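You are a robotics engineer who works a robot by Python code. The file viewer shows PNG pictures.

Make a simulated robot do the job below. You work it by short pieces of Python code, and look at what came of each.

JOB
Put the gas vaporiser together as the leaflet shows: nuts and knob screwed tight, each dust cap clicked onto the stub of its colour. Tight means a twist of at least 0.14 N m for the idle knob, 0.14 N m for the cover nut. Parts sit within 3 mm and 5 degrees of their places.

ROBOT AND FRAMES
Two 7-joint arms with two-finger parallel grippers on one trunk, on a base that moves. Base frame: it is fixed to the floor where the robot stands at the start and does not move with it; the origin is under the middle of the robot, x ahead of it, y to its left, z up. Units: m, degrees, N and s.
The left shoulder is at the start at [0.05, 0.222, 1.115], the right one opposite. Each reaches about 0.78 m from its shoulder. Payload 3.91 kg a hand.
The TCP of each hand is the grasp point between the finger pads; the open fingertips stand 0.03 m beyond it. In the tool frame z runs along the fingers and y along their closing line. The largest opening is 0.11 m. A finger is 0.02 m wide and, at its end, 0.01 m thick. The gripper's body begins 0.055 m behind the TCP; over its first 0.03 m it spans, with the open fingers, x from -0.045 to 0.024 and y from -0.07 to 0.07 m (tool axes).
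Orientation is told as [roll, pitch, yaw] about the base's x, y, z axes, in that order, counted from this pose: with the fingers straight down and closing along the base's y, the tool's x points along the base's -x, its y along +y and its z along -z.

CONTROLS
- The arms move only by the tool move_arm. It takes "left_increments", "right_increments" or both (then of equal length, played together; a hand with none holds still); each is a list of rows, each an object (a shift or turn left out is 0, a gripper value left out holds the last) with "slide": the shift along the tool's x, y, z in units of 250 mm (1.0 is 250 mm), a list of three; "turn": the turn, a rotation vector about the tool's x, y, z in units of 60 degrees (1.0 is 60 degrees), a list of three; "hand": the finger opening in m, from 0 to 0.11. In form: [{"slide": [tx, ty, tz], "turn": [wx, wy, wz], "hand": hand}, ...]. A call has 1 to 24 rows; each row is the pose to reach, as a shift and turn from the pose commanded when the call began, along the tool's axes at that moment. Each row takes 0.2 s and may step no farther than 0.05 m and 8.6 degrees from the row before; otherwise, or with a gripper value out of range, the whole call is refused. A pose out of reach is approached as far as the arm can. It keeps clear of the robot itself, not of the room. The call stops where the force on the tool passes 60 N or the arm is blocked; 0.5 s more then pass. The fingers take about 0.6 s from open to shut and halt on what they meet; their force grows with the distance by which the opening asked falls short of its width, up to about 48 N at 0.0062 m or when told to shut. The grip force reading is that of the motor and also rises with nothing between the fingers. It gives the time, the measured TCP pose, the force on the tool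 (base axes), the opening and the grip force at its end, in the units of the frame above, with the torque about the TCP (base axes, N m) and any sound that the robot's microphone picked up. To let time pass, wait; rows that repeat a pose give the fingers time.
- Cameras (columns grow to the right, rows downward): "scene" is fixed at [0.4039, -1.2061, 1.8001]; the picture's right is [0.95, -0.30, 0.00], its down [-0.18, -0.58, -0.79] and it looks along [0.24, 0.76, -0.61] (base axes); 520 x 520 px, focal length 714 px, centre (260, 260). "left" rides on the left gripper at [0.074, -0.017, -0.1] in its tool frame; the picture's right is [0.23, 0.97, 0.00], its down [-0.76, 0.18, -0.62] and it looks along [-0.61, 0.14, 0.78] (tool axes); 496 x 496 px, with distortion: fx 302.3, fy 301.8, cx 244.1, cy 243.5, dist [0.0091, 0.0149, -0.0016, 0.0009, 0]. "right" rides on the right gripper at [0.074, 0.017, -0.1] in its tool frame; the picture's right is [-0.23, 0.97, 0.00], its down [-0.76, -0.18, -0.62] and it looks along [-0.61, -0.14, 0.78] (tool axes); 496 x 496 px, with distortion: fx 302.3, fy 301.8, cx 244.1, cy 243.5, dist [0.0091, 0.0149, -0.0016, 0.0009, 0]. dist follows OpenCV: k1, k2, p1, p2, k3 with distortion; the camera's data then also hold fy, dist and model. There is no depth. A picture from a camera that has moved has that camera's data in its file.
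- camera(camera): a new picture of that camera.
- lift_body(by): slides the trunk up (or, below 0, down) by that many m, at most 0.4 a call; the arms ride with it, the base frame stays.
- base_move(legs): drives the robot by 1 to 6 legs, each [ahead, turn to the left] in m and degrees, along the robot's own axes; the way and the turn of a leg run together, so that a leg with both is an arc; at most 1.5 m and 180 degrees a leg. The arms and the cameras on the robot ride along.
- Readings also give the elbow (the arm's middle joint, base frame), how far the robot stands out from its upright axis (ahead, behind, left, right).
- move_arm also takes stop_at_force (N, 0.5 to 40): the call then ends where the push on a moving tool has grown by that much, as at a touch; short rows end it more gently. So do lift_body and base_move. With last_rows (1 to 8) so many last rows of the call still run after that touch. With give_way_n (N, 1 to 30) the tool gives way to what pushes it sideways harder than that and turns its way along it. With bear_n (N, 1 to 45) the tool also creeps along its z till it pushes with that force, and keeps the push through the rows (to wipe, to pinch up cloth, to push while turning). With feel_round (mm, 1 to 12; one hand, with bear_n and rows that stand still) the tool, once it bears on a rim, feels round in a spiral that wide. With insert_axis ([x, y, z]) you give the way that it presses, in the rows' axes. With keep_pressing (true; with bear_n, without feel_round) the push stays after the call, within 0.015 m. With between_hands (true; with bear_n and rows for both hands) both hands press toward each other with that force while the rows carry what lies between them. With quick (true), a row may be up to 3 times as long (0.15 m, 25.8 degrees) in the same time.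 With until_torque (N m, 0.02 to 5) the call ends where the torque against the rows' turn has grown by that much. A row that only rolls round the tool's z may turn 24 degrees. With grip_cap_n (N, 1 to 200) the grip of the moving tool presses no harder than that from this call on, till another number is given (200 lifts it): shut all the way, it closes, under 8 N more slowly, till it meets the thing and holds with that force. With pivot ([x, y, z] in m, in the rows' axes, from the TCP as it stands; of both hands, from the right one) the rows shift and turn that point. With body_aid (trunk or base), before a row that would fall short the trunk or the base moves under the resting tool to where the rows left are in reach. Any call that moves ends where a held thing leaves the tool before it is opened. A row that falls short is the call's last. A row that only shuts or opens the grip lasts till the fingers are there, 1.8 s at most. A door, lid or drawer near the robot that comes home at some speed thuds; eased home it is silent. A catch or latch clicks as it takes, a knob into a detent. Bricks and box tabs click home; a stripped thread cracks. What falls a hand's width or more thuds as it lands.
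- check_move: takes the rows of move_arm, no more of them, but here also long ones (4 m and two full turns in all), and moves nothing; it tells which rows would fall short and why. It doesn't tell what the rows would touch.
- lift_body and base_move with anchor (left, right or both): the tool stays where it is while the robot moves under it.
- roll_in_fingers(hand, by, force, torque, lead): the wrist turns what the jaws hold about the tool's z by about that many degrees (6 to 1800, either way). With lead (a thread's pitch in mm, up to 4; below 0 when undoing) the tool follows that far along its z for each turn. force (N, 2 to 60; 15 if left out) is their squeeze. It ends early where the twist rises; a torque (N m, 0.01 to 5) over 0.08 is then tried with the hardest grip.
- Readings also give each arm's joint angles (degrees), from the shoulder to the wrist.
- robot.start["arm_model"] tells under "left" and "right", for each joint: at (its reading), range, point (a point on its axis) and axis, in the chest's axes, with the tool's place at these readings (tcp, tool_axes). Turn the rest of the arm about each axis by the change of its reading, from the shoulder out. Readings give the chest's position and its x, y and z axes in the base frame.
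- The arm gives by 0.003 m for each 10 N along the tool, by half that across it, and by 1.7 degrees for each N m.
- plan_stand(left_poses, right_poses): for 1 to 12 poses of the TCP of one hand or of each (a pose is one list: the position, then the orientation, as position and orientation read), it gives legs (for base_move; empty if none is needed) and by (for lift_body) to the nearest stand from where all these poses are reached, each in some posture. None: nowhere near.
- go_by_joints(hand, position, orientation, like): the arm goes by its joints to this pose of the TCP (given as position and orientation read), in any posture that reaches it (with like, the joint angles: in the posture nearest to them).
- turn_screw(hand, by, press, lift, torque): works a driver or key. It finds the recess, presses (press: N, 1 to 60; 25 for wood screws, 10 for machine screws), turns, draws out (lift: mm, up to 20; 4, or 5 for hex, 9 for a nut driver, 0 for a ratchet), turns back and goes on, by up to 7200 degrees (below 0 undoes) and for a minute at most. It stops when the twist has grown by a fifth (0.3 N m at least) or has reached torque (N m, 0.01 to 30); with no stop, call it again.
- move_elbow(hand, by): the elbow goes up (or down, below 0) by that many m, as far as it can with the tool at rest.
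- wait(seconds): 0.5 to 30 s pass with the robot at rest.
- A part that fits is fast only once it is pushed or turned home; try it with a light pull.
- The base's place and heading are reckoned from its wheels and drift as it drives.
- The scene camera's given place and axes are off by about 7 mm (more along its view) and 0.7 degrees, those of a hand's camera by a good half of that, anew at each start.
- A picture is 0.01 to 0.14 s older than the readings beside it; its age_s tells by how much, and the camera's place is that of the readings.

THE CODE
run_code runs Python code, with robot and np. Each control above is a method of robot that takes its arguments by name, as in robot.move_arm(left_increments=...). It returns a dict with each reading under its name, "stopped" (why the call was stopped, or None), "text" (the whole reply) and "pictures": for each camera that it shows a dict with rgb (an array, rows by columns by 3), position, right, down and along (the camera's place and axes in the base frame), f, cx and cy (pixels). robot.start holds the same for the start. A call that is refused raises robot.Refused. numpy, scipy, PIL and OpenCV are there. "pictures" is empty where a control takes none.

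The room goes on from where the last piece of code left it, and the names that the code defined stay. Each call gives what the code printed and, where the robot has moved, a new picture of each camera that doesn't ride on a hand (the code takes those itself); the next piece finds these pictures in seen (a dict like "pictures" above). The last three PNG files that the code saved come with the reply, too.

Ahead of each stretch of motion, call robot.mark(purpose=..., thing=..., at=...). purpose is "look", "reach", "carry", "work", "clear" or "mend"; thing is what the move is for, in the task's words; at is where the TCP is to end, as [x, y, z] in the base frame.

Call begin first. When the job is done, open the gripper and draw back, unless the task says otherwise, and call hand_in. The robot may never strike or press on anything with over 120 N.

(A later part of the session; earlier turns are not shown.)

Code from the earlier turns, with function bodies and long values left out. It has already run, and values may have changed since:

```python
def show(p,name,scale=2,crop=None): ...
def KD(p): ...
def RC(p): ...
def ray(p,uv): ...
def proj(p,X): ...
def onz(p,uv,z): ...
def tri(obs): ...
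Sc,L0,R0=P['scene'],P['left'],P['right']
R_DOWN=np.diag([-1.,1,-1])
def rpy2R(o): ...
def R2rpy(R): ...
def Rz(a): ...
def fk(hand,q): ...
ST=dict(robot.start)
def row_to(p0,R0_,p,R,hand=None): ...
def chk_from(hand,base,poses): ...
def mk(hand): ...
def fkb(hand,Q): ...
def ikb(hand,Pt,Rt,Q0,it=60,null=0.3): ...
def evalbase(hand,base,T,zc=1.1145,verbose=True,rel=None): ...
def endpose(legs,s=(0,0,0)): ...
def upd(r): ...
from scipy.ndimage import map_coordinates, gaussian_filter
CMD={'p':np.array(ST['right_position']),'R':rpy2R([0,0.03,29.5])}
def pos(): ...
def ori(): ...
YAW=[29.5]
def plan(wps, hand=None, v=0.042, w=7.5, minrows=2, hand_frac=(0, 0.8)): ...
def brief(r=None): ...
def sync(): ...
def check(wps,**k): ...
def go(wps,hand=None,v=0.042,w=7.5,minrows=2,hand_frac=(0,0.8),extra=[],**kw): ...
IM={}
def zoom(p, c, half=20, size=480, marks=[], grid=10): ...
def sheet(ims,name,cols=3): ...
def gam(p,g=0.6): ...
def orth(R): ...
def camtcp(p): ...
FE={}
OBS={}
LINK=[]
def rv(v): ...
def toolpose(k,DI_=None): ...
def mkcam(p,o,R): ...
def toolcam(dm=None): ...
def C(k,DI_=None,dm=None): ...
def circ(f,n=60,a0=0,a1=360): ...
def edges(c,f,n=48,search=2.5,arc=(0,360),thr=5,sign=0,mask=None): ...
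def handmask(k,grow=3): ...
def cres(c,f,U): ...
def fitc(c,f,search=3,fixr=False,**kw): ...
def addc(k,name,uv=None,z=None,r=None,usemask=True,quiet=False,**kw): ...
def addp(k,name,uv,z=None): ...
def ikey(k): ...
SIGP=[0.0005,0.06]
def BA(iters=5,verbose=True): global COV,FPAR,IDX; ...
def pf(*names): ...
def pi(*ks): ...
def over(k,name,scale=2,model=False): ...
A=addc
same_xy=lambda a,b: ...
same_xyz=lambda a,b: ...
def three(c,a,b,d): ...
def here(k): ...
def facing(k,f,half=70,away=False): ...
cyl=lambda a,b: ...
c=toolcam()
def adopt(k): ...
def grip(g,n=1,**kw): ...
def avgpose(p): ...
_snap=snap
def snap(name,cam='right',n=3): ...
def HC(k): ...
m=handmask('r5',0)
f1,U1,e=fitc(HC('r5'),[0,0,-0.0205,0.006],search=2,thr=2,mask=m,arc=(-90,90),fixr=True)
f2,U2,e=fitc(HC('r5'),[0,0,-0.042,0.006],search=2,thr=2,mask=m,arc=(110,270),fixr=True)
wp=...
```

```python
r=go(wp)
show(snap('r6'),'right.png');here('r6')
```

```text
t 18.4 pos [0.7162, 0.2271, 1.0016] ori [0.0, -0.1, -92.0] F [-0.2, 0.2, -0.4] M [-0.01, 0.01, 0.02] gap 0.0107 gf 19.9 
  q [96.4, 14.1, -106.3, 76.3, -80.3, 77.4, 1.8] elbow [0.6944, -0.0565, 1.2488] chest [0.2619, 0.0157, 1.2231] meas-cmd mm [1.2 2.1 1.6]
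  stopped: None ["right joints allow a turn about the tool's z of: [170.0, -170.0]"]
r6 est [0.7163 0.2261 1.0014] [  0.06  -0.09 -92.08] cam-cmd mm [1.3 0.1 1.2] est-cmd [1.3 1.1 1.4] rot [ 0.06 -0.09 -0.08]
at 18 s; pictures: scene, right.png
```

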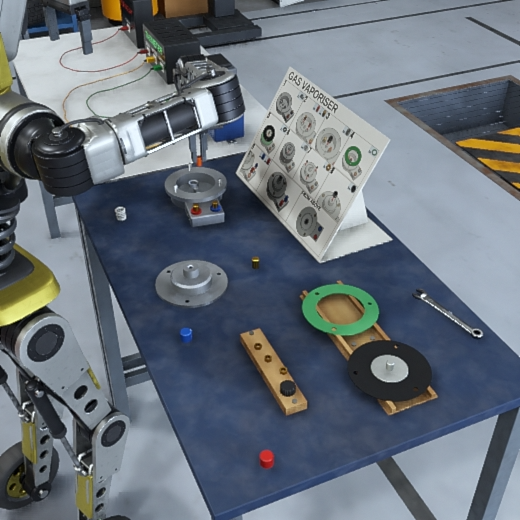

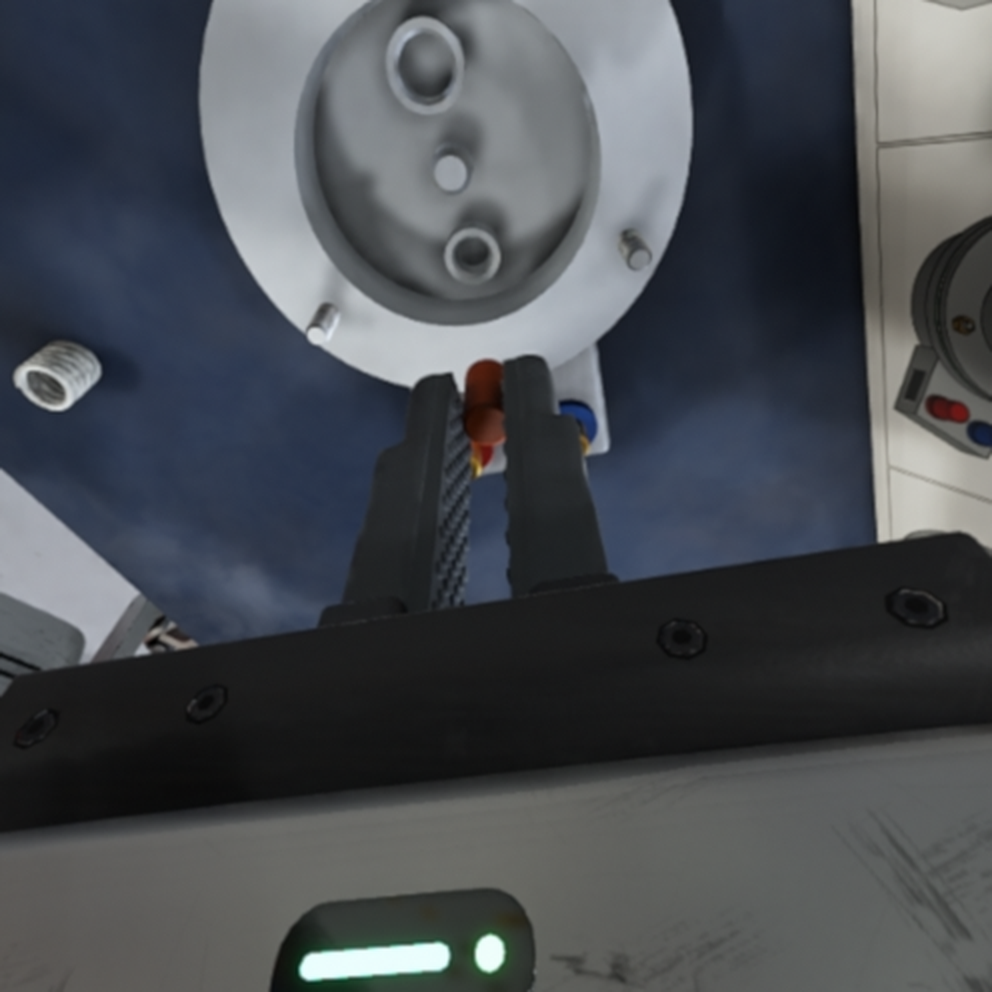

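```python
for k in [kk for kk in OBS if kk[1] in('seatO','seatB')]: del OBS[k]
A('r6','bd_o',search=4,n=90,thr=3);A('r6','bd_i',search=4,n=72,thr=3)
A('r6','seatO',(236,127.3),0.876,0.0095,search=2,sign=-1,thr=2);A('r6','seatB',(212.5,32),0.876,0.0115,search=2,sign=-1,thr=2)
A('r6','seatOi',(236,127.3),0.876,0.0068,search=2,sign=1,thr=2);A('r6','seatBi',(212.5,32),0.876,0.009,search=2,sign=1,thr=2)
A('r6','post',(225.3,86),0.877,0.005,search=2,sign=-1,thr=2)
A('r6','st1',(157.5,167.5),0.908,0.003,search=1.5,sign=-1,thr=2);A('r6','st2',(319,129.3),0.908,0.003,search=1.5,thr=2)
addp('l1','seatO',(79.7,134.4));addp('r1','seatO',(301.8,159.2));addp('r1','seatB',(329.6,169.2));addp('s1','seatB',(192.8,182.1));addp('r1','post',(315.2,164.8));addp('l1','post',(96.4,147.2))
LINK+= [(('seatO','seatOi'),same_xyz),(('seatB','seatBi'),same_xyz),(('bd_o','post'),same_xy)]
BA();pf('bd_o','bd_i','seatO','seatOi','seatB','seatBi','post');here('r6')
ob=lambda k:[OBS[kk] for kk in OBS if kk[0]==k]
sheet([zoom(IM['r6'],c,30,marks=ob('r6')) for c in[(236,124),(212,32),(225,86),(160,165),(318,125),(30,187)]],'a.png')
sheet([zoom(IM['l1'],c,15) for c in[(88,112),(55,164),(127,180)]]+[zoom(IM['r1'],c,15) for c in[(316,137),(291,191),(348,180)]],'b.png')
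```

```text
r6 bd_o [0.7128 0.2601 0.8923 0.0745] 50 0.16
r6 bd_i [0.7128 0.2603 0.8921 0.0475] 61 0.1
r6 seatO [0.7118 0.2314 0.876  0.01  ] 48 0.12
r6 seatB [0.7136 0.289  0.876  0.012 ] 47 0.2
r6 seatOi [0.7117 0.2313 0.876  0.0073] 41 0.13
r6 seatBi [0.7143 0.2899 0.876  0.0084] 32 0.28
r6 post [0.7125 0.2598 0.877  0.0053] 48 0.09
r6 st1 [0.6568 0.2296 0.908  0.0031] 42 0.22
r6 st2 [0.7657 0.2261 0.908  0.0032] 31 0.27
cost 379.2 mount [-0.49  0.67  0.07  0.07  0.14  0.02] +- [0.45 0.2  0.85 0.06 0.08 0.06] fingers [0.0095 0.0298 0.0006]
bad: [('r2', 'dp_o', 29), ('s1', 'gk_i', 19)]
bd_o     [0.7129 0.2596 0.8908 0.0751] +- [0.45 0.48 1.06 0.19]
bd_i     [0.7129 0.2597 0.8909 0.0477] +- [0.45 0.48 1.05 0.12]
seatO    [0.7118 0.2303 0.8733 0.0102] +- [0.45 0.51 1.3  0.08]
seatOi   [0.7117 0.2302 0.8733 0.0074] +- [0.45 0.51 1.31 0.08]
seatB    [0.7137 0.2887 0.8738 0.0121] +- [0.49 0.52 1.38 0.08]
seatBi   [0.7143 0.2894 0.8737 0.0085] +- [0.49 0.52 1.4  0.07]
post     [0.7128 0.2595 0.8765 0.0053] +- [0.46 0.49 1.2  0.06]
r6 est [0.7164 0.2258 1.0014] [  0.07  -0.1  -92.08] cam-cmd mm [1.3 0.1 1.2] est-cmd [1.4 0.8 1.4] rot [ 0.07 -0.1  -0.08]
at 18 s; pictures: a.png, b.png
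```

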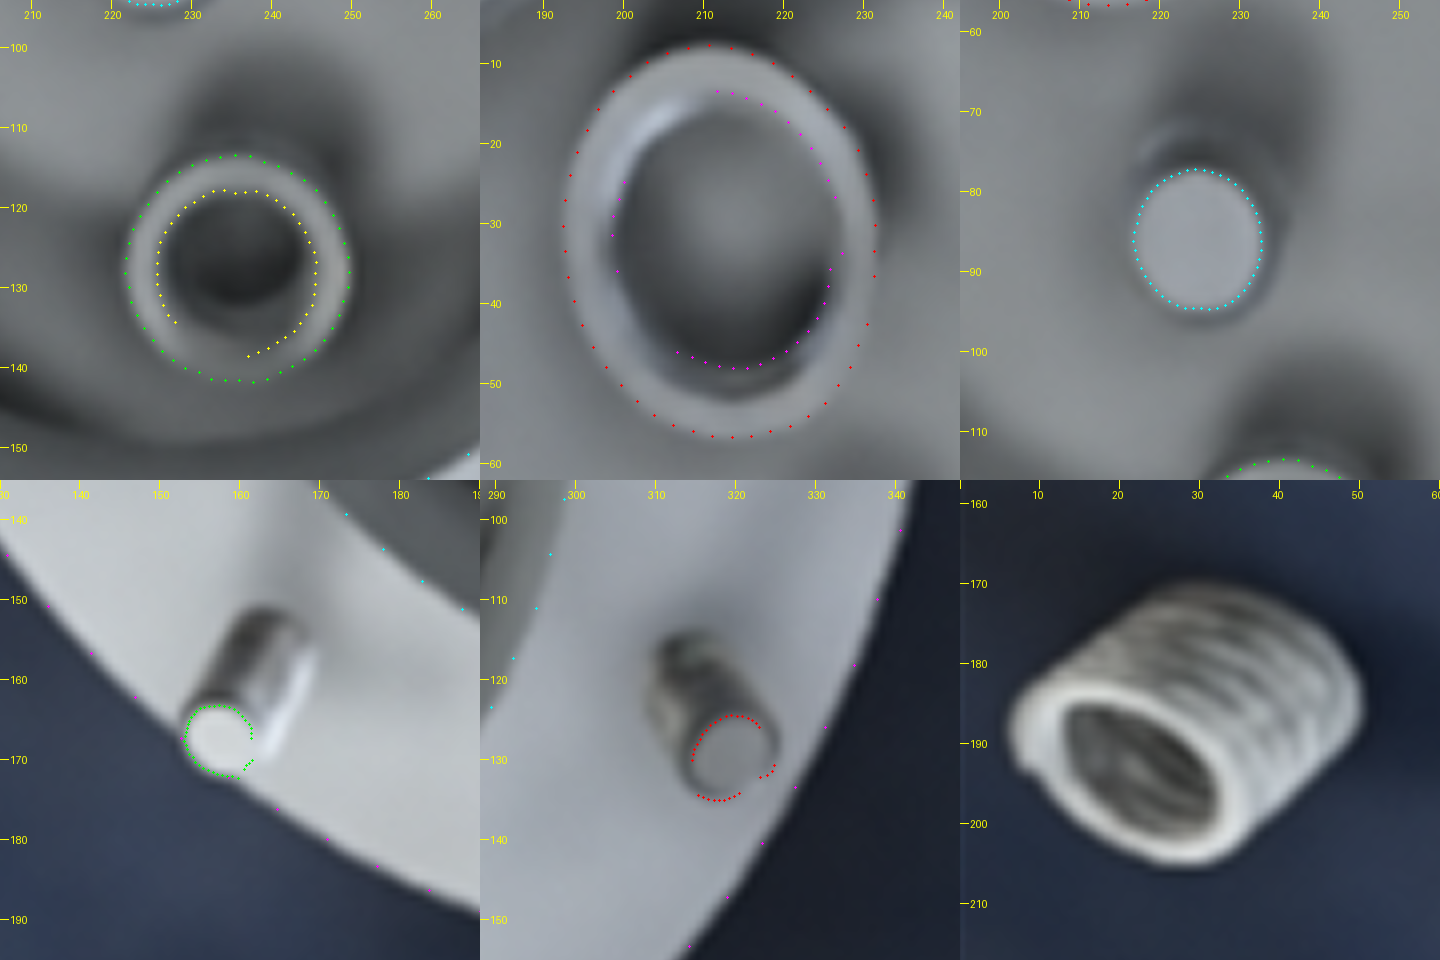

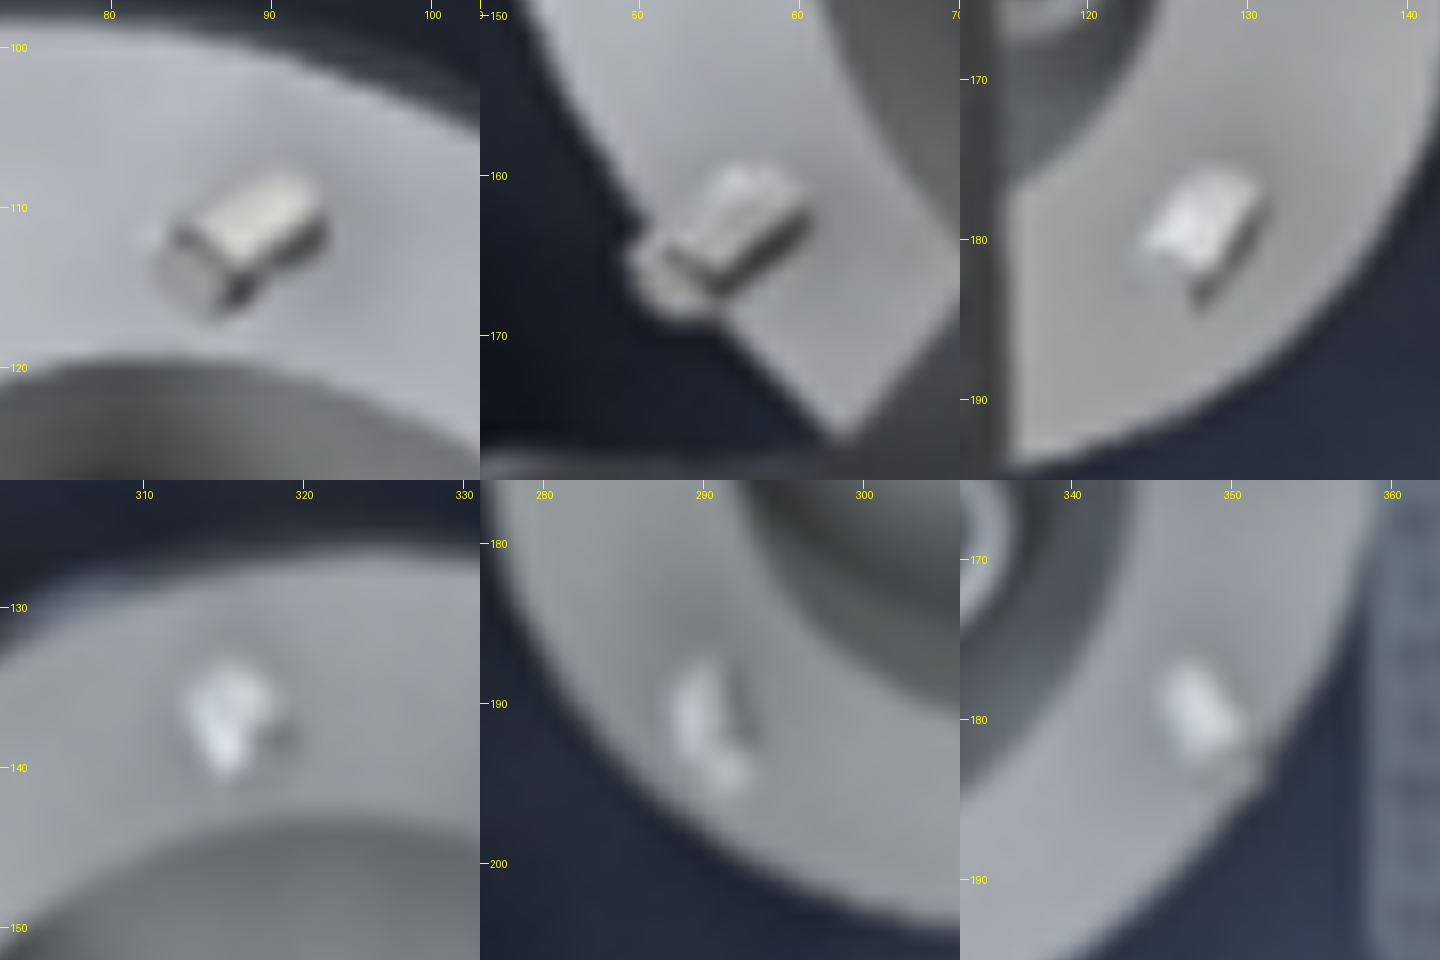

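```python
del OBS['r6','seatBi'];LINK[:]=[l for l in LINK if 'seatBi' not in l[0]]
for k,n,uv in[('l1','st1',(85,114.2)),('l1','st2',(52.2,166.7)),('l1','st3',(124.7,182.7)),('r1','st1',(316.7,139.3)),('r1','st2',(291.2,194.3)),('r1','st3',(349.5,182.8))]: addp(k,n,uv,0.908)
def equi(c,a,b,d):
    v=(a-c)[:2];return np.r_[((b-c)[:2]-Rz(120)[:2,:2]@v)/0.0003,((d-c)[:2]-Rz(240)[:2,:2]@v)/0.0003,(a[2]-b[2])/0.0002,(a[2]-d[2])/0.0002]
BA();pf('st1','st2','st3','bd_o')
for n in ['st1','st2','st3']: d=FE[n]-FE['bd_o'];print(n,np.hypot(*d[:2]),np.degrees(np.arctan2(d[1],d[0])))
for c,ns in[('gk_o',['gk1','gk2','gk3']),('cv_o',['cv1','cv2','cv3']),('dp_o',['dp1','dp2','dp3'])]:
    for n in ns: d=FE[n]-FE[c];print(n,np.hypot(*d[:2]),np.degrees(np.arctan2(d[1],d[0])))
m=handmask('r6',0)
f2,U2,e=fitc(HC('r6'),[0,0,-0.042,0.006],search=2,thr=2,mask=m,arc=(110,270),fixr=True);print(f2,len(U2),e)
adopt('r6')
off=Rz(-92)@[0.001,0,0]
tgt=FE['seatO'][:3]-off
r=go([[tgt[0],tgt[1],0.96,-92],[tgt[0],tgt[1],0.922,-92]],v=0.03)
snap('r7');here('r7');show(IM['r7'],'right.png')
```

```text
cost 352.0 mount [-0.54  0.67  0.09  0.07  0.15  0.01] +- [0.45 0.2  0.85 0.06 0.08 0.06] fingers [0.0095 0.0298 0.0006]
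bad: [('r2', 'dp_o', 29), ('s1', 'gk_i', 19)]
st1      [0.6581 0.23   0.9103 0.003 ] +- [0.48 0.49 1.11 0.07]
st2      [0.7655 0.2269 0.9109 0.0032] +- [0.48 0.54 1.28 0.07]
st3      [0.7151 0.3207 0.909  0.003 ] +- [ 1.13  0.83  2.08 30.  ]
bd_o     [0.7129 0.2596 0.8908 0.0751] +- [0.45 0.48 1.06 0.19]
st1 0.06226391280138037 -151.66777936809203
st2 0.061974962957935795 -31.816373664263057
st3 0.06117891655523775 87.87094575393563
gk1 0.06220619875657427 115.93879818065746
gk2 0.06203286260297308 -124.90671560666206
gk3 0.06164309292970061 -4.035755641055127
cv1 0.06184778941336401 127.96715078885629
cv2 0.061745225961233365 -111.78926266782892
cv3 0.06196151846317236 7.954374236640073
dp1 0.06190393167124873 170.58266187376577
dp2 0.06015997374982964 -70.20005352554944
dp3 0.060148917496450266 54.31258159335958
[ 0.001  0.    -0.042  0.006] 38 0.12210354870553483
r6 est [0.7165 0.2258 1.0014] [  0.06  -0.1  -92.06] cam-cmd mm [1.3 0.1 1.2] est-cmd [1.5 0.8 1.4] rot [ 0.06 -0.1  -0.06]
t 19.9 pos [0.7115, 0.2293, 0.9209] ori [0.1, 0.0, -92.0] F [-0.2, 0.3, -0.3] M [-0.01, 0.0, -0.03] gap 0.0107 gf 19.6 
  q [88.8, 11.1, -111.2, 72.3, -84.5, 69.3, 1.9] elbow [0.6911, -0.0395, 1.2096] chest [0.2619, 0.0156, 1.2231] meas-cmd mm [-0.4 -1.9 -1.1]
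  stopped: None ["right joints allow a turn about the tool's z of: [170.0, -170.0]"]
r7 est [0.7119 0.2294 0.9206] [  0.13  -0.   -91.98] cam-cmd mm [ 0.5 -1.8 -1.6] est-cmd [ 0.1 -1.9 -1.4] rot [ 0.13 -0.    0.02]
at 20 s; pictures: scene, right.png
```

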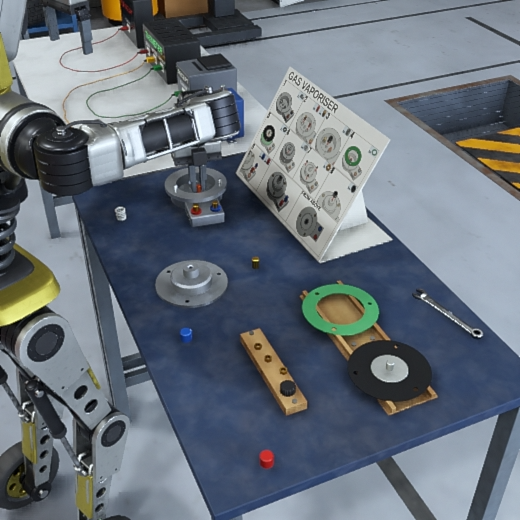

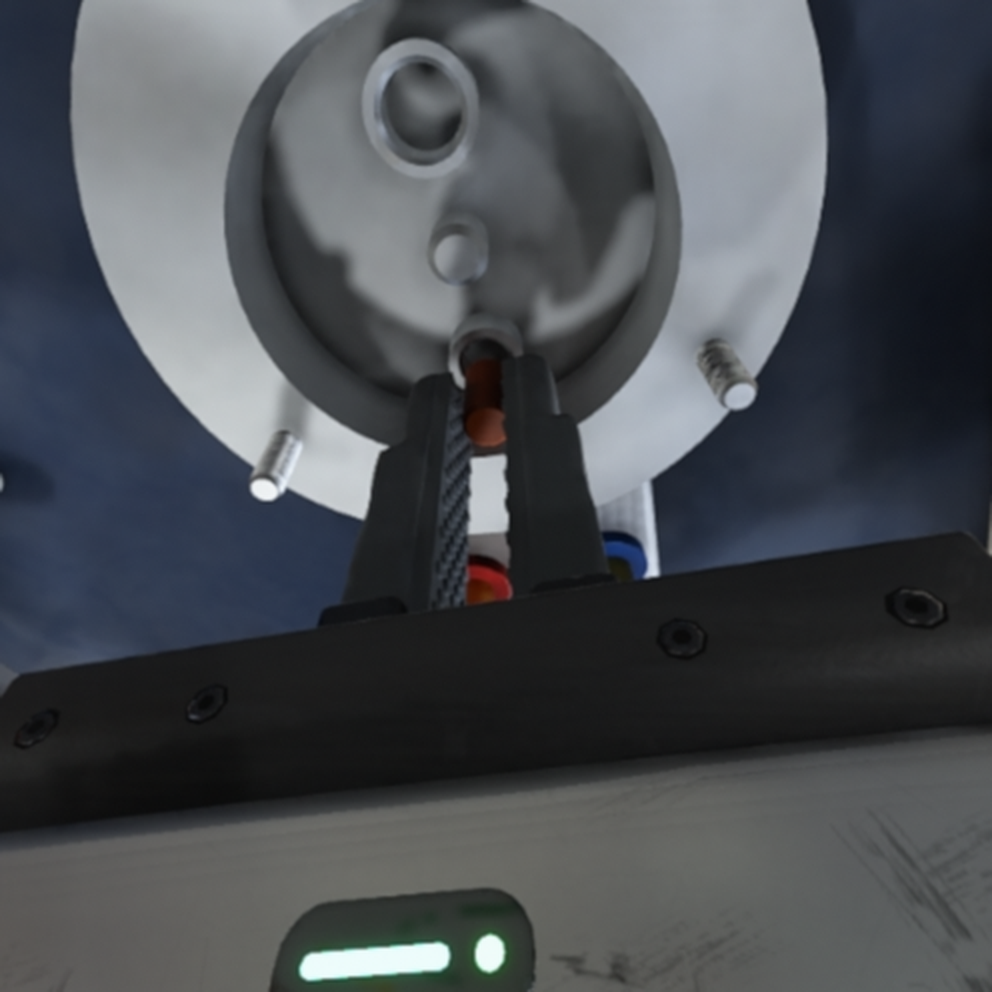

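```python
LINK.append((('bd_o','st1','st2','st3'),equi))
SIGP[:]=[0.0006,0.06]
A('r7','bd_o',search=4,n=120,thr=3);A('r7','bd_i',search=4,n=90,thr=3)
A('r7','seatO',search=2.5,sign=-1,thr=2);A('r7','seatB',search=3,sign=-1,thr=2)
A('r7','post',search=2,sign=-1,thr=2)
A('r7','st1',(131.5,244.5),search=1.5,sign=-1,thr=2);A('r7','st2',(369,198),search=1.5,sign=-1,thr=2)
FE['floor']=FE['bd_i'].copy();FE['floor'][2]=0.865
A('r7','floor',search=5,sign=-1,thr=2,fixr=True,n=90,arc=facing('r7',FE['bd_i'],120,True));LINK.append((('bd_i','floor'),cyl))
BA();pf('bd_o','bd_i','floor','seatO','seatOi','seatB','post','st1','st2','st3','orange','orange_b');here('r7');pi()
print(toolpose('r7')[0]-toolpose('r6')[0])
pinb=np.r_[toolpose('r7')[0]+off+[0,0,-0.042],0.006]
sheet([zoom(gam(IM['r7']),(243,185),35,700,marks=[proj(C('r7'),circ(f)) for f in[FE['seatO'],FE['seatOi'],pinb]]),zoom(IM['r7'],(230,130),200,700,marks=ob('r7'),grid=50)],'a.png')
```

```text
r7 bd_o [0.7132 0.26   0.8908 0.0747] 54 0.12
r7 bd_i [0.7132 0.2602 0.8909 0.0476] 58 0.11
r7 seatO [0.7126 0.2322 0.8733 0.0102] 14 0.28
r7 seatB [0.7139 0.2889 0.8738 0.0121] 46 0.22
r7 post [0.713  0.2598 0.8765 0.0053] 37 0.15
r7 st1 [0.6586 0.2307 0.9103 0.0032] 48 0.2
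r7 st2 [0.7657 0.2279 0.9109 0.0031] 48 0.16
r7 floor [0.715  0.2645 0.865  0.0477] 22 0.36
cost 588.5 mount [-0.57  0.73  0.14  0.09  0.15  0.02] +- [0.43 0.2  0.85 0.06 0.07 0.06] fingers [0.0095 0.0298 0.0006]
bad: [('r2', 'dp_o', 29), ('s1', 'gk_i', 19), ('r6', 'seatO', 25), ('l1', 'seatO', 17), ('r7', 'seatO', 19), ('r7', 'floor', 123)]
bd_o     [0.713  0.2597 0.8905 0.075 ] +- [0.4  0.45 0.98 0.17]
bd_i     [0.713  0.2598 0.8906 0.0478] +- [0.4  0.46 0.98 0.11]
floor    [0.7132 0.2599 0.8587 0.0482] +- [0.41 0.46 1.12 0.22]
seatO    [0.7118 0.2297 0.8696 0.0105] +- [0.4  0.49 1.16 0.07]
seatOi   [0.7116 0.2294 0.8697 0.0075] +- [0.4  0.49 1.18 0.08]
seatB    [0.7138 0.2887 0.874  0.0121] +- [0.43 0.48 1.24 0.07]
post     [0.7129 0.2596 0.877  0.0052] +- [0.4  0.46 1.04 0.04]
st1      [0.6583 0.2303 0.9105 0.0031] +- [0.41 0.46 0.98 0.04]
st2      [0.7658 0.2271 0.9104 0.0031] +- [0.41 0.46 0.98 0.04]
st3      [0.7148 0.3214 0.9104 0.003 ] +- [ 0.52  0.58  1.   30.  ]
orange   [ 0.7489 -0.5288  0.8717  0.0061] +- [0.43 0.65 1.08 0.05]
orange_b [ 0.7489 -0.5288  0.8503  0.0062] +- [0.44 0.65 1.14 0.11]
r7 est [0.7118 0.2291 0.921 ] [  0.11  -0.01 -92.01] cam-cmd mm [ 0.5 -1.8 -1.6] est-cmd [-0.1 -2.1 -1. ] rot [ 0.11 -0.01 -0.01]
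r2 [ 0.06  0.83 -0.53 -0.02  0.02 -0.04]
r3 [-0.19 -0.86  0.21  0.    0.    0.07]
r1 [-0.02  0.34  0.4   0.01  0.01  0.02]
l1 [ 4.19 -0.89 -4.3  -0.02  0.29  0.21]
s1 [-6.15 -3.   -3.73  0.13 -0.06 -0.66]
r4 [-0.15  0.18  0.01  0.   -0.01 -0.03]
r6 [ 0.37 -0.2  -0.3   0.01 -0.    0.06]
r7 [-0.15 -0.25  0.33 -0.01  0.02 -0.03]
[-0.0049  0.0032 -0.0801]
at 20 s; pictures: a.png
```

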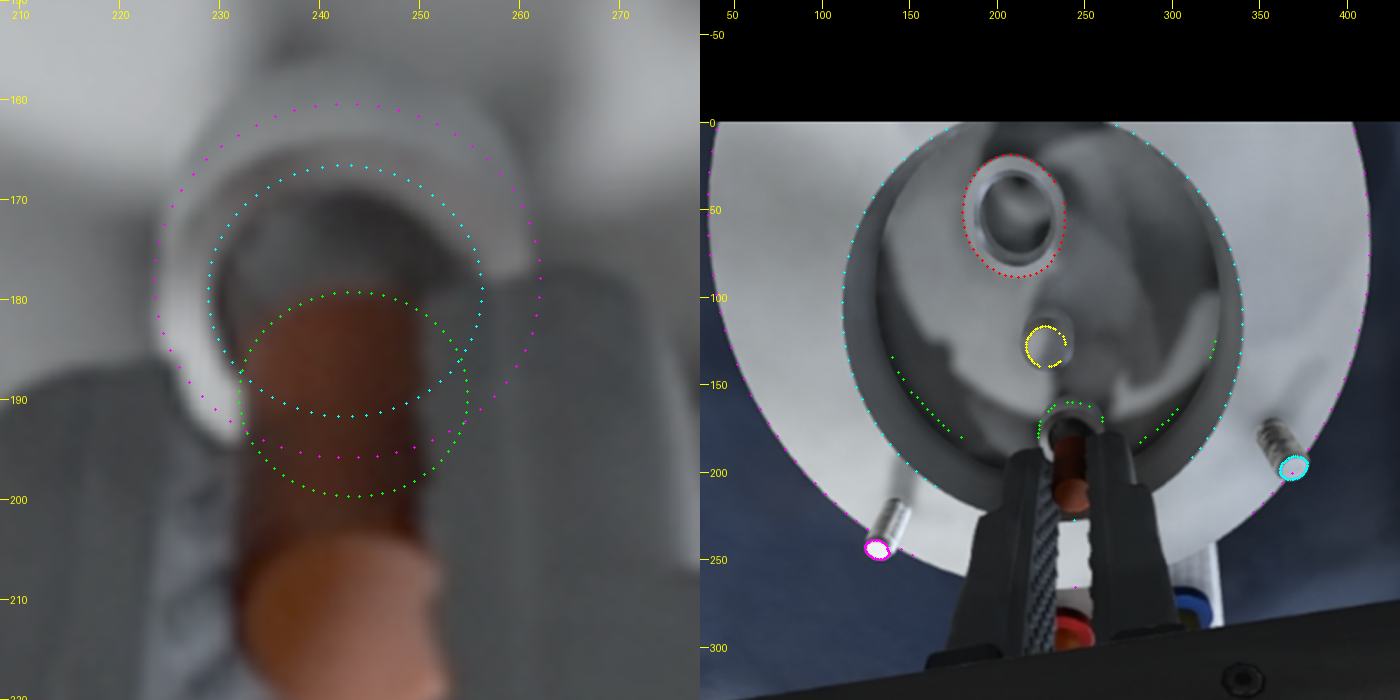

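```python
del OBS['r7','seatO'];del OBS['r7','floor'];LINK[:]=[l for l in LINK if 'floor' not in l[0]]
LINK.append((('seatO','seatB'),lambda a,b:(a[2]-b[2])/0.0003))
BA();pf('bd_o','seatO','seatB','post');adopt('r7')
tgt=FE['seatO'][:3]-off
r=go([[tgt[0],tgt[1],0.9175,-92]],v=0.003)
def bodyfit(k,names=['bd_o','bd_i','seatB','post','st1','st2']):
    for n in names:
        if n in('bd_o','bd_i'): A(k,n,search=4,n=120,thr=3)
        else: A(k,n,search=2.5,sign=-1,thr=2)
    BA(3)
snap('r8');bodyfit('r8');here('r8')
print(toolpose('r8')[0]-toolpose('r7')[0])
pinb=np.r_[toolpose('r8')[0]+off+[0,0,-0.042],0.006]
sheet([zoom(gam(IM['r8']),(243,185),35,700,marks=[proj(C('r8'),circ(f)) for f in[FE['seatO'],FE['seatOi'],pinb]])],'a.png')
```

```text
cost 386.6 mount [-0.62  0.67  0.13  0.07  0.17  0.02] +- [0.43 0.21 0.85 0.06 0.07 0.06] fingers [0.0095 0.0298 0.0006]
bad: [('r2', 'dp_o', 29), ('s1', 'gk_i', 19)]
bd_o     [0.713  0.2597 0.8904 0.0751] +- [0.4  0.45 0.98 0.17]
seatO    [0.712  0.2305 0.8734 0.0101] +- [0.4  0.47 1.13 0.08]
seatB    [0.7137 0.2887 0.8734 0.0121] +- [0.42 0.48 1.13 0.06]
post     [0.7129 0.2596 0.8768 0.0053] +- [0.4  0.46 1.04 0.04]
r7 est [0.7118 0.2291 0.9209] [  0.14   0.03 -92.  ] cam-cmd mm [ 0.5 -1.8 -1.6] est-cmd [-0.1 -2.1 -1.1] rot [0.14 0.03 0.  ]
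t 20.8 pos [0.7116, 0.2326, 0.9176] ori [0.1, 0.0, -91.9] F [0.3, -0.1, 1.4] M [0.04, -0.01, -0.01] gap 0.0107 gf 20.2 
  q [88.3, 10.4, -111.2, 71.1, -84.5, 69.1, 1.5] elbow [0.6894, -0.0396, 1.2079] chest [0.2619, 0.0156, 1.2231] meas-cmd mm [-0.4  1.1  0.1]
  stopped: None ["right joints allow a turn about the tool's z of: [170.0, -170.0]"]
r8 bd_o [0.712  0.2604 0.8904 0.0751] 53 0.1
r8 bd_i [0.7121 0.2607 0.8906 0.0478] 89 0.11
r8 seatB [0.7127 0.2895 0.8734 0.0121] 48 0.19
r8 post [0.7129 0.2601 0.8768 0.0061] 27 0.32
r8 st1 [0.6573 0.231  0.9102 0.0032] 34 0.13
r8 st2 [0.7648 0.2278 0.9102 0.0031] 47 0.19
cost 746.8 mount [-0.57  0.58  0.01  0.04  0.18 -0.01] +- [0.43 0.2  0.85 0.05 0.07 0.06] fingers [0.0095 0.0298 0.0006]
bad: [('r2', 'dp_o', 29), ('s1', 'gk_i', 19), ('r6', 'post', 18), ('r7', 'post', 30), ('r8', 'post', 311)]
r8 est [0.7115 0.2323 0.9169] [  0.16  -0.   -91.94] cam-cmd mm [-2.   1.8 -1.2] est-cmd [-0.5  0.9 -0.6] rot [ 0.16 -0.    0.06]
[-0.     0.003 -0.004]
at 21 s; pictures: scene, a.png
```

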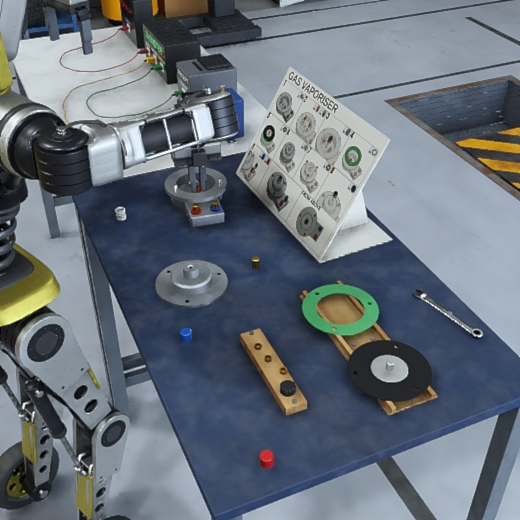

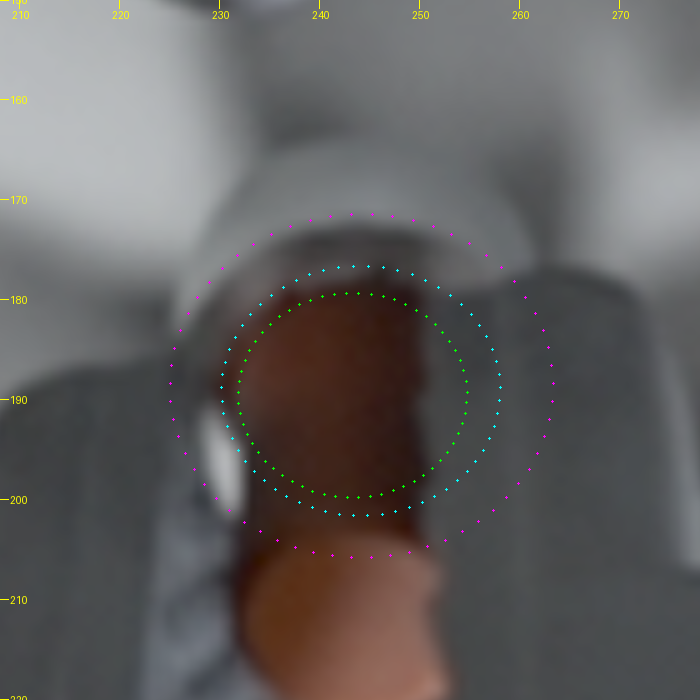

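```python
del OBS['r8','post'];BA(3);adopt('r8')
r=go([[tgt[0]-0.0001,tgt[1]+0.0003,0.915,-92],[tgt[0]-0.0001,tgt[1]+0.0003,0.903,-92]],v=0.002,stop_at_force=3)
snap('r9');bodyfit('r9',['bd_o','bd_i','seatB','st1','st2']);here('r9')
sheet([zoom(gam(IM['r9']),(243,195),35,700),zoom(snap('l9','left'),(85,135),35,700)],'a.png')
```

```text
cost 404.7 mount [-0.65  0.64  0.08  0.07  0.2  -0.  ] +- [0.43 0.2  0.85 0.05 0.07 0.06] fingers [0.0095 0.0298 0.0006]
bad: [('r2', 'dp_o', 29), ('s1', 'gk_i', 19)]
r8 est [0.7115 0.2323 0.9169] [  0.14  -0.   -91.95] cam-cmd mm [-2.   1.8 -1.2] est-cmd [-0.5  0.8 -0.6] rot [ 0.14 -0.    0.05]
t 22.8 pos [0.711, 0.2334, 0.9092] ori [0.1, 0.0, -92.0] F [0.2, 0.4, -0.1] M [-0.02, 0.0, -0.02] gap 0.0107 gf 20.1 
  q [87.3, 10.0, -111.5, 70.4, -85.0, 68.4, 1.4] elbow [0.6878, -0.0381, 1.1992] chest [0.2619, 0.0156, 1.2231] meas-cmd mm [-0.9  1.6  6.2]
  stopped: stopped in row 7 (right hand): the force on the tool changed by as much as was asked; the commanded pose now lies on the row's line, as far along as the tool got ["right joints allow a turn about the tool's z of: [170.0, -170.0]", "stopped in row 7 (right hand): the force on the tool changed by as much as was asked; the commanded pose now lies on the row's line, as far along as the tool got"]
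r9 bd_o [0.7115 0.2599 0.8904 0.0753] 53 0.1
r9 bd_i [0.7116 0.2601 0.8905 0.0479] 88 0.12
r9 seatB [0.7123 0.289  0.8734 0.0122] 34 0.21
r9 st1 [0.6566 0.2304 0.9102 0.0033] 31 0.11
r9 st2 [0.7645 0.2271 0.9102 0.0031] 48 0.08
cost 420.6 mount [-0.62  0.61  0.01  0.06  0.2  -0.02] +- [0.42 0.19 0.85 0.05 0.07 0.06] fingers [0.0095 0.0299 0.0006]
bad: [('r2', 'dp_o', 29), ('s1', 'gk_i', 19)]
r9 est [0.7114 0.2325 0.9088] [  0.13   0.03 -92.  ] cam-cmd mm [-1.  -1.5 -0.3] est-cmd [ 0.4 -0.9 -0.4] rot [0.13 0.03 0.  ]
at 23 s; pictures: scene, a.png
```

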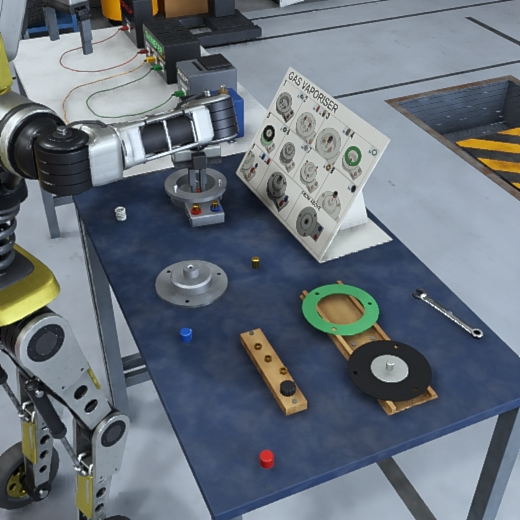

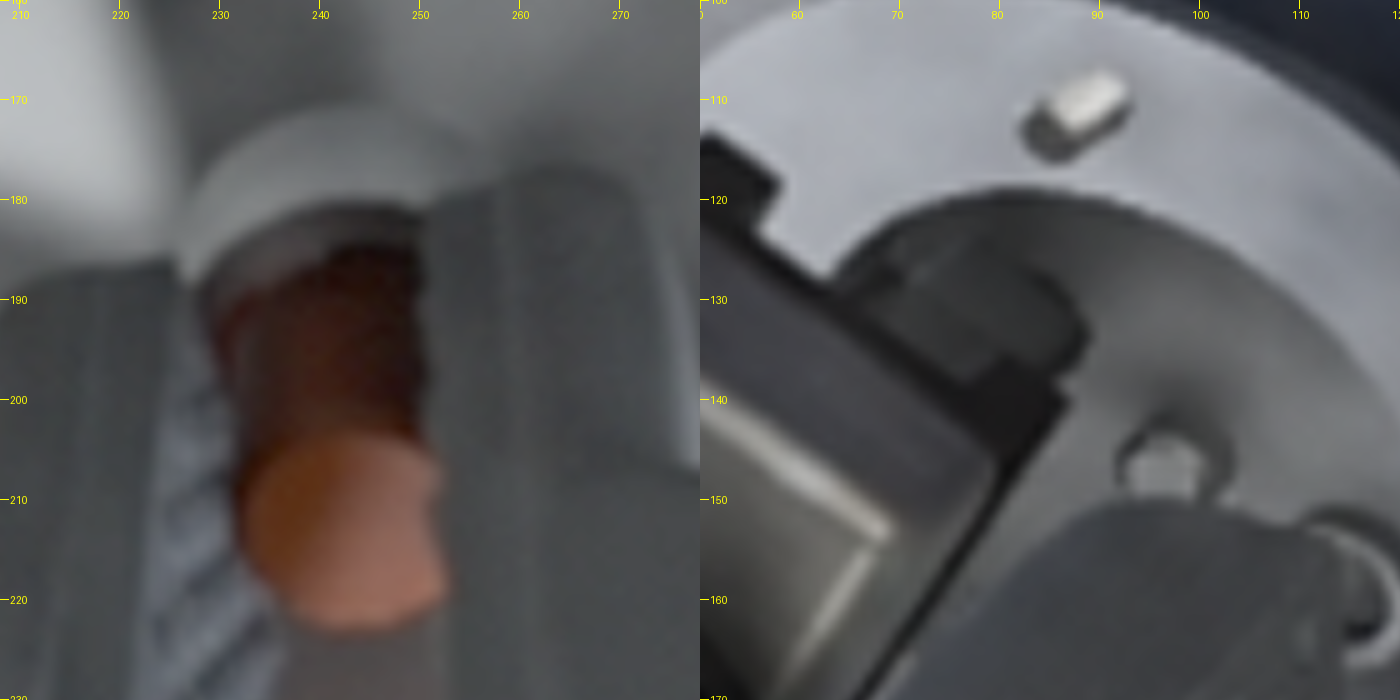

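```python
def zfit(k,f,z0,z1,arc,sign=0,n=60):
    # height at which a circle of known centre and radius best meets an edge
    c=C(k) if isinstance(k,str) else k;img=gaussian_filter(c['rgb'].astype(float),(0.5,0.5,0));out=[]
    zs=np.arange(z0,z1,0.0002)
    for z in zs:
        v=[np.stack([map_coordinates(img[...,ch],proj(c,circ([f[0],f[1],z,f[3]+e],n,*arc))[:,::-1].T,order=1) for ch in range(3)],-1) for e in(-0.0004,0.0004)]
        d=v[1]-v[0];out.append(np.abs(d).mean() if sign==0 else sign*d.mean())
    out=np.array(out);pk=[(round(zs[i],4),round(out[i],1)) for i in range(1,len(zs)-1) if out[i]>out[i-1] and out[i]>=out[i+1] and out[i]>0.5*out.max()]
    return [(float(a),float(b)) for a,b in pk]
for k in['r6','r7','r9']:
    print(k,zfit(k,FE['bd_i'],0.855,0.88,(150,230)),zfit(k,FE['bd_i'],0.855,0.88,(-50,20)),zfit(k,FE['seatO'],0.855,0.88,(40,130)))
```

```text
r6 [(0.8652, 12.4)] [(0.8654, 9.5)] [(0.8736, 31.4)]
r7 [(0.865, 10.0)] [(0.865, 14.2)] [(0.8646, 8.6), (0.8746, 16.9)]
r9 [(0.865, 8.0), (0.8698, 4.1)] [(0.865, 14.1)] [(0.8746, 26.8)]
at 23 s; pictures: none, as the robot has not moved
```

```python
def release(g,wps,hand=None,hand_frac=(0.4,0.9),v=0.042,w=7.5,**kw):
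    # open to g in place, then flow on along wps in the same call
    g0=ST['right_finger_gap'];ST['right_finger_gap']=g
    rows,X=plan(wps,hand,v,w,2,hand_frac);ST['right_finger_gap']=g0
    rows=[{'hand':g}]+rows;assert len(rows)<=24,len(rows)
    r=upd(robot.move_arm(right_increments=rows,**kw))
    x=X[-1];CMD['p']=x[:3].copy();CMD['R']=rpy2R([x[4],x[5],x[3]]);YAW[0]=x[3];brief(r)
    if r['stopped']: sync()
    return r
A('s1','brass',(255,258.5),search=1);BA(3);pf('brass')
CMD['p']=toolpose('r9')[0].copy();p=CMD['p']
robot.mark(purpose='clear',thing='orange valve pin',at=[p[0],p[1],0.96])
r=release(0.017,[[p[0],p[1]-0.0005,0.96,-92]])
snap('r10')
sheet([zoom(gam(IM['r10']),(240,160),35,700)],'a.png')
```

```text
s1 brass [ 0.7634 -0.0578  0.875   0.0082] 46 0.21
cost 426.9 mount [-0.63  0.62  0.02  0.06  0.2  -0.02] +- [0.42 0.19 0.85 0.05 0.07 0.06] fingers [0.0095 0.0298 0.0006]
bad: [('r2', 'dp_o', 29), ('s1', 'gk_i', 19)]
brass    [ 0.7651 -0.0531  0.8713  0.0081] +- [0.38 0.42 1.03 0.15]
t 24.5 pos [0.7117, 0.2297, 0.9614] ori [0.1, 0.2, -92.0] F [-0.8, 0.2, -0.1] M [0.01, -0.05, 0.03] gap 0.0167 gf 0.1 
  q [92.8, 12.4, -108.8, 74.9, -82.4, 73.2, 2.4] elbow [0.6909, -0.0454, 1.2325] chest [0.2619, 0.0155, 1.2231] meas-cmd mm [ 0.3 -2.3  1.4]
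  stopped: None ["right joints allow a turn about the tool's z of: [170.0, -170.0]"]
at 24 s; pictures: scene, a.png
```

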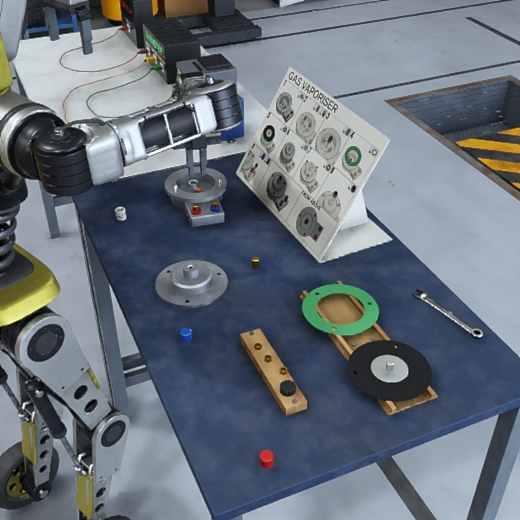

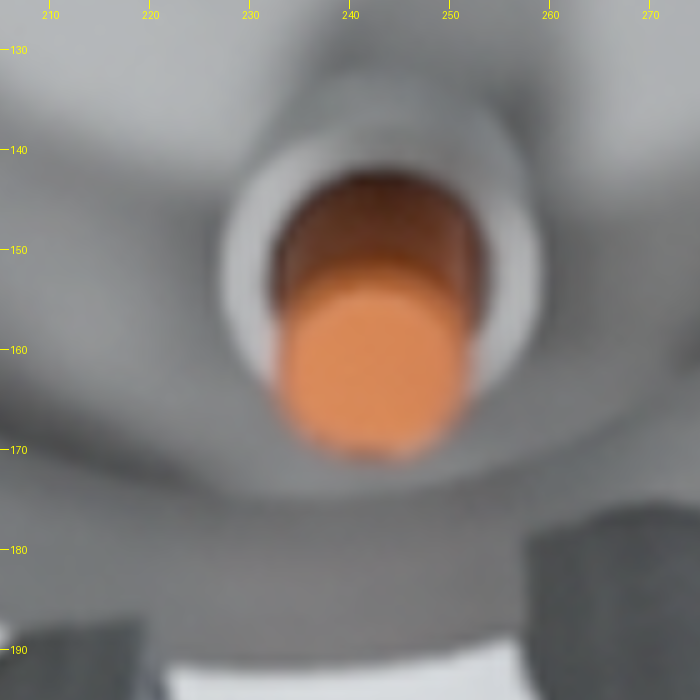

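```python
def bodyfit(k,names=['bd_o','bd_i','seatB','st1','st2']):
    for n in names:
        if n in('bd_o','bd_i'): A(k,n,search=4,n=120,thr=3,quiet=True)
        else: A(k,n,search=2.5,sign=-1,thr=2,quiet=True)
    BA(3)
bodyfit('r10');adopt('r10')
print('orange top',zfit('r10',np.r_[FE['seatO'][:3],0.0056],0.88,0.895,(-150,-30)))
b=FE['brass']
robot.mark(purpose='reach',thing='brass valve pin',at=[b[0],b[1],0.8915])
r=go([[0.74,0.08,0.955,-92],[b[0],b[1],0.917,-92]],hand=0.034)
snap('r11');here('r11');A('r11','brass',search=3);show(IM['r11'],'right.png')
```

```text
cost 461.5 mount [-0.63  0.62  0.02  0.06  0.2  -0.02] +- [0.42 0.19 0.85 0.05 0.07 0.06] fingers [0.0095 0.0299 0.0006]
bad: [('r2', 'dp_o', 29), ('s1', 'gk_i', 19), ('r10', 'st2', 23)]
r10 est [0.7115 0.2299 0.9617] [  0.11   0.16 -91.98] cam-cmd mm [ 0.  -2.1  1.7] est-cmd [ 0.1 -2.   1.7] rot [0.11 0.16 0.02]
orange top [(0.8874, 17.8)]
t 26.8 pos [0.7649, -0.0531, 0.9151] ori [0.1, 0.2, -92.0] F [-0.3, 0.5, -0.2] M [0.04, 0.02, 0.0] gap 0.0341 gf 0.0 
  q [95.5, 62.1, -120.3, 106.4, -95.0, 64.8, -13.8] elbow [0.6746, -0.2981, 1.2291] chest [0.262, 0.0163, 1.2228] meas-cmd mm [-0.2 -0.  -1.9]
  stopped: None ["right joints allow a turn about the tool's z of: [180.0, -150.0]"]
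r11 est [ 0.7646 -0.053   0.9144] [  0.1    0.17 -92.04] cam-cmd mm [-0.8  0.3 -3.4] est-cmd [-0.5  0.1 -2.6] rot [ 0.1   0.17 -0.04]
r11 brass [ 0.7652 -0.0531  0.8713  0.0079] 41 0.28
at 27 s; pictures: scene, right.png
```

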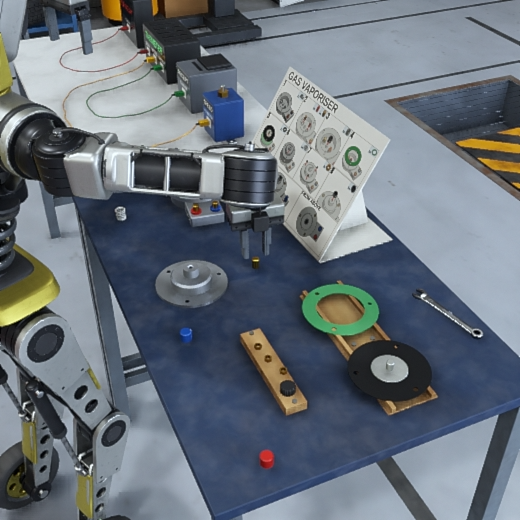

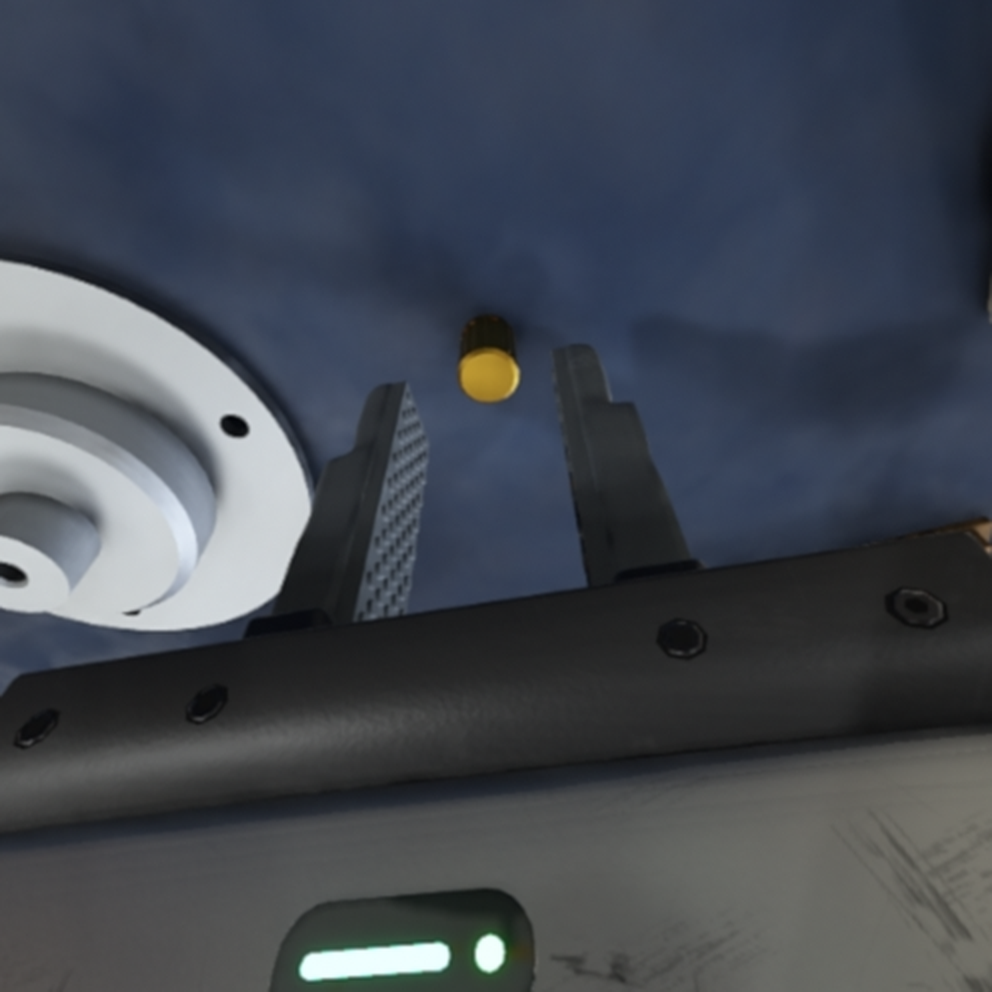

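```python
A('r11','cv3',search=3);A('r11','cv_o',search=3,n=90,sign=-1)
BA(3);pf('brass','cv_o');adopt('r11')
print('table',zfit('r11',FE['brass'],0.843,0.857,(30,150)))
b=FE['brass']
r=go([[b[0],b[1],0.892,-92]],v=0.02,extra=[None,0.0],grip_cap_n=20)
snap('r12');here('r12')
if 0.012<ST['right_finger_gap']<0.018:
    s=FE['seatB']
    robot.mark(purpose='carry',thing='brass valve pin',at=[s[0],s[1],0.908])
    r=go([[b[0],b[1]+0.004,0.925,-92],[0.75,0.05,0.972,-92],[0.718,0.25,0.978,-92],[s[0],s[1],0.958,-92],[s[0],s[1],0.924,-92]],extra=[None])
    snap('r13');bodyfit('r13',['bd_o','bd_i','st1','st2','st3']);here('r13');show(IM['r13'],'right.png')
```

```text
r11 cv3 [ 0.682  -0.0578  0.8551  0.0042] 48 0.13
r11 cv_o [ 0.6208 -0.0665  0.855   0.0749] 25 0.08
cost 496.1 mount [-0.5   0.68 -0.05  0.08  0.18 -0.01] +- [0.4  0.19 0.84 0.05 0.06 0.06] fingers [0.0095 0.0299 0.0006]
bad: [('r1', 'cv3', 17), ('r2', 'dp_o', 29), ('s1', 'gk_i', 20), ('r10', 'st2', 23)]
brass    [ 0.7652 -0.0531  0.8712  0.0079] +- [0.3  0.39 0.96 0.06]
cv_o     [ 0.6204 -0.0664  0.8552  0.0752] +- [0.29 0.39 0.95 0.12]
r11 est [ 0.7647 -0.0527  0.9146] [  0.08   0.15 -92.05] cam-cmd mm [-0.8  0.3 -3.4] est-cmd [-0.3  0.4 -2.4] rot [ 0.08  0.15 -0.05]
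table [(0.8492, 9.3)]
t 29.1 pos [0.7663, -0.0529, 0.8929] ori [0.1, 0.1, -92.0] F [0.3, 0.0, 0.3] M [0.03, 0.03, 0.05] gap 0.0147 gf 16.7 
  q [92.4, 60.6, -120.8, 104.3, -96.5, 62.0, -13.5] elbow [0.6773, -0.2909, 1.2229] chest [0.262, 0.0163, 1.2228] meas-cmd mm [1.1 0.2 0.9]
  stopped: None ['left_mean force: [-0.01, -0.04, 0.05]', 'right_mean force: [-0.04, -0.05, -0.24]', "right joints allow a turn about the tool's z of: [180.0, -150.0]"]
r12 est [ 0.7657 -0.0526  0.8925] [  0.08   0.07 -92.03] cam-cmd mm [-0.1  0.9  0. ] est-cmd [0.5 0.5 0.5] rot [ 0.08  0.07 -0.03]
t 31.9 pos [0.7137, 0.2911, 0.9246] ori [0.0, 0.1, -92.0] F [0.3, -0.3, 0.1] M [-0.03, 0.03, 0.02] gap 0.0147 gf 17.2 
  q [85.7, -2.2, -108.7, 51.1, -81.6, 72.9, -5.8] elbow [0.655, 0.0191, 1.1946] chest [0.2611, 0.017, 1.2247] meas-cmd mm [0.5 2.2 0.6]
  stopped: None ["right joints allow a turn about the tool's z of: [180.0, -160.0]"]
cost 509.7 mount [-0.47  0.64 -0.1   0.07  0.18 -0.02] +- [0.39 0.18 0.84 0.05 0.06 0.06] fingers [0.0095 0.0299 0.0006]
bad: [('r1', 'cv3', 17), ('r2', 'dp_o', 29), ('s1', 'gk_i', 20), ('r10', 'st2', 23)]
r13 est [0.7134 0.2907 0.9247] [ -0.     0.04 -92.01] cam-cmd mm [-0.6  2.   0.9] est-cmd [0.2 1.8 0.7] rot [-0.    0.04 -0.01]
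at 32 s; pictures: scene, right.png
```

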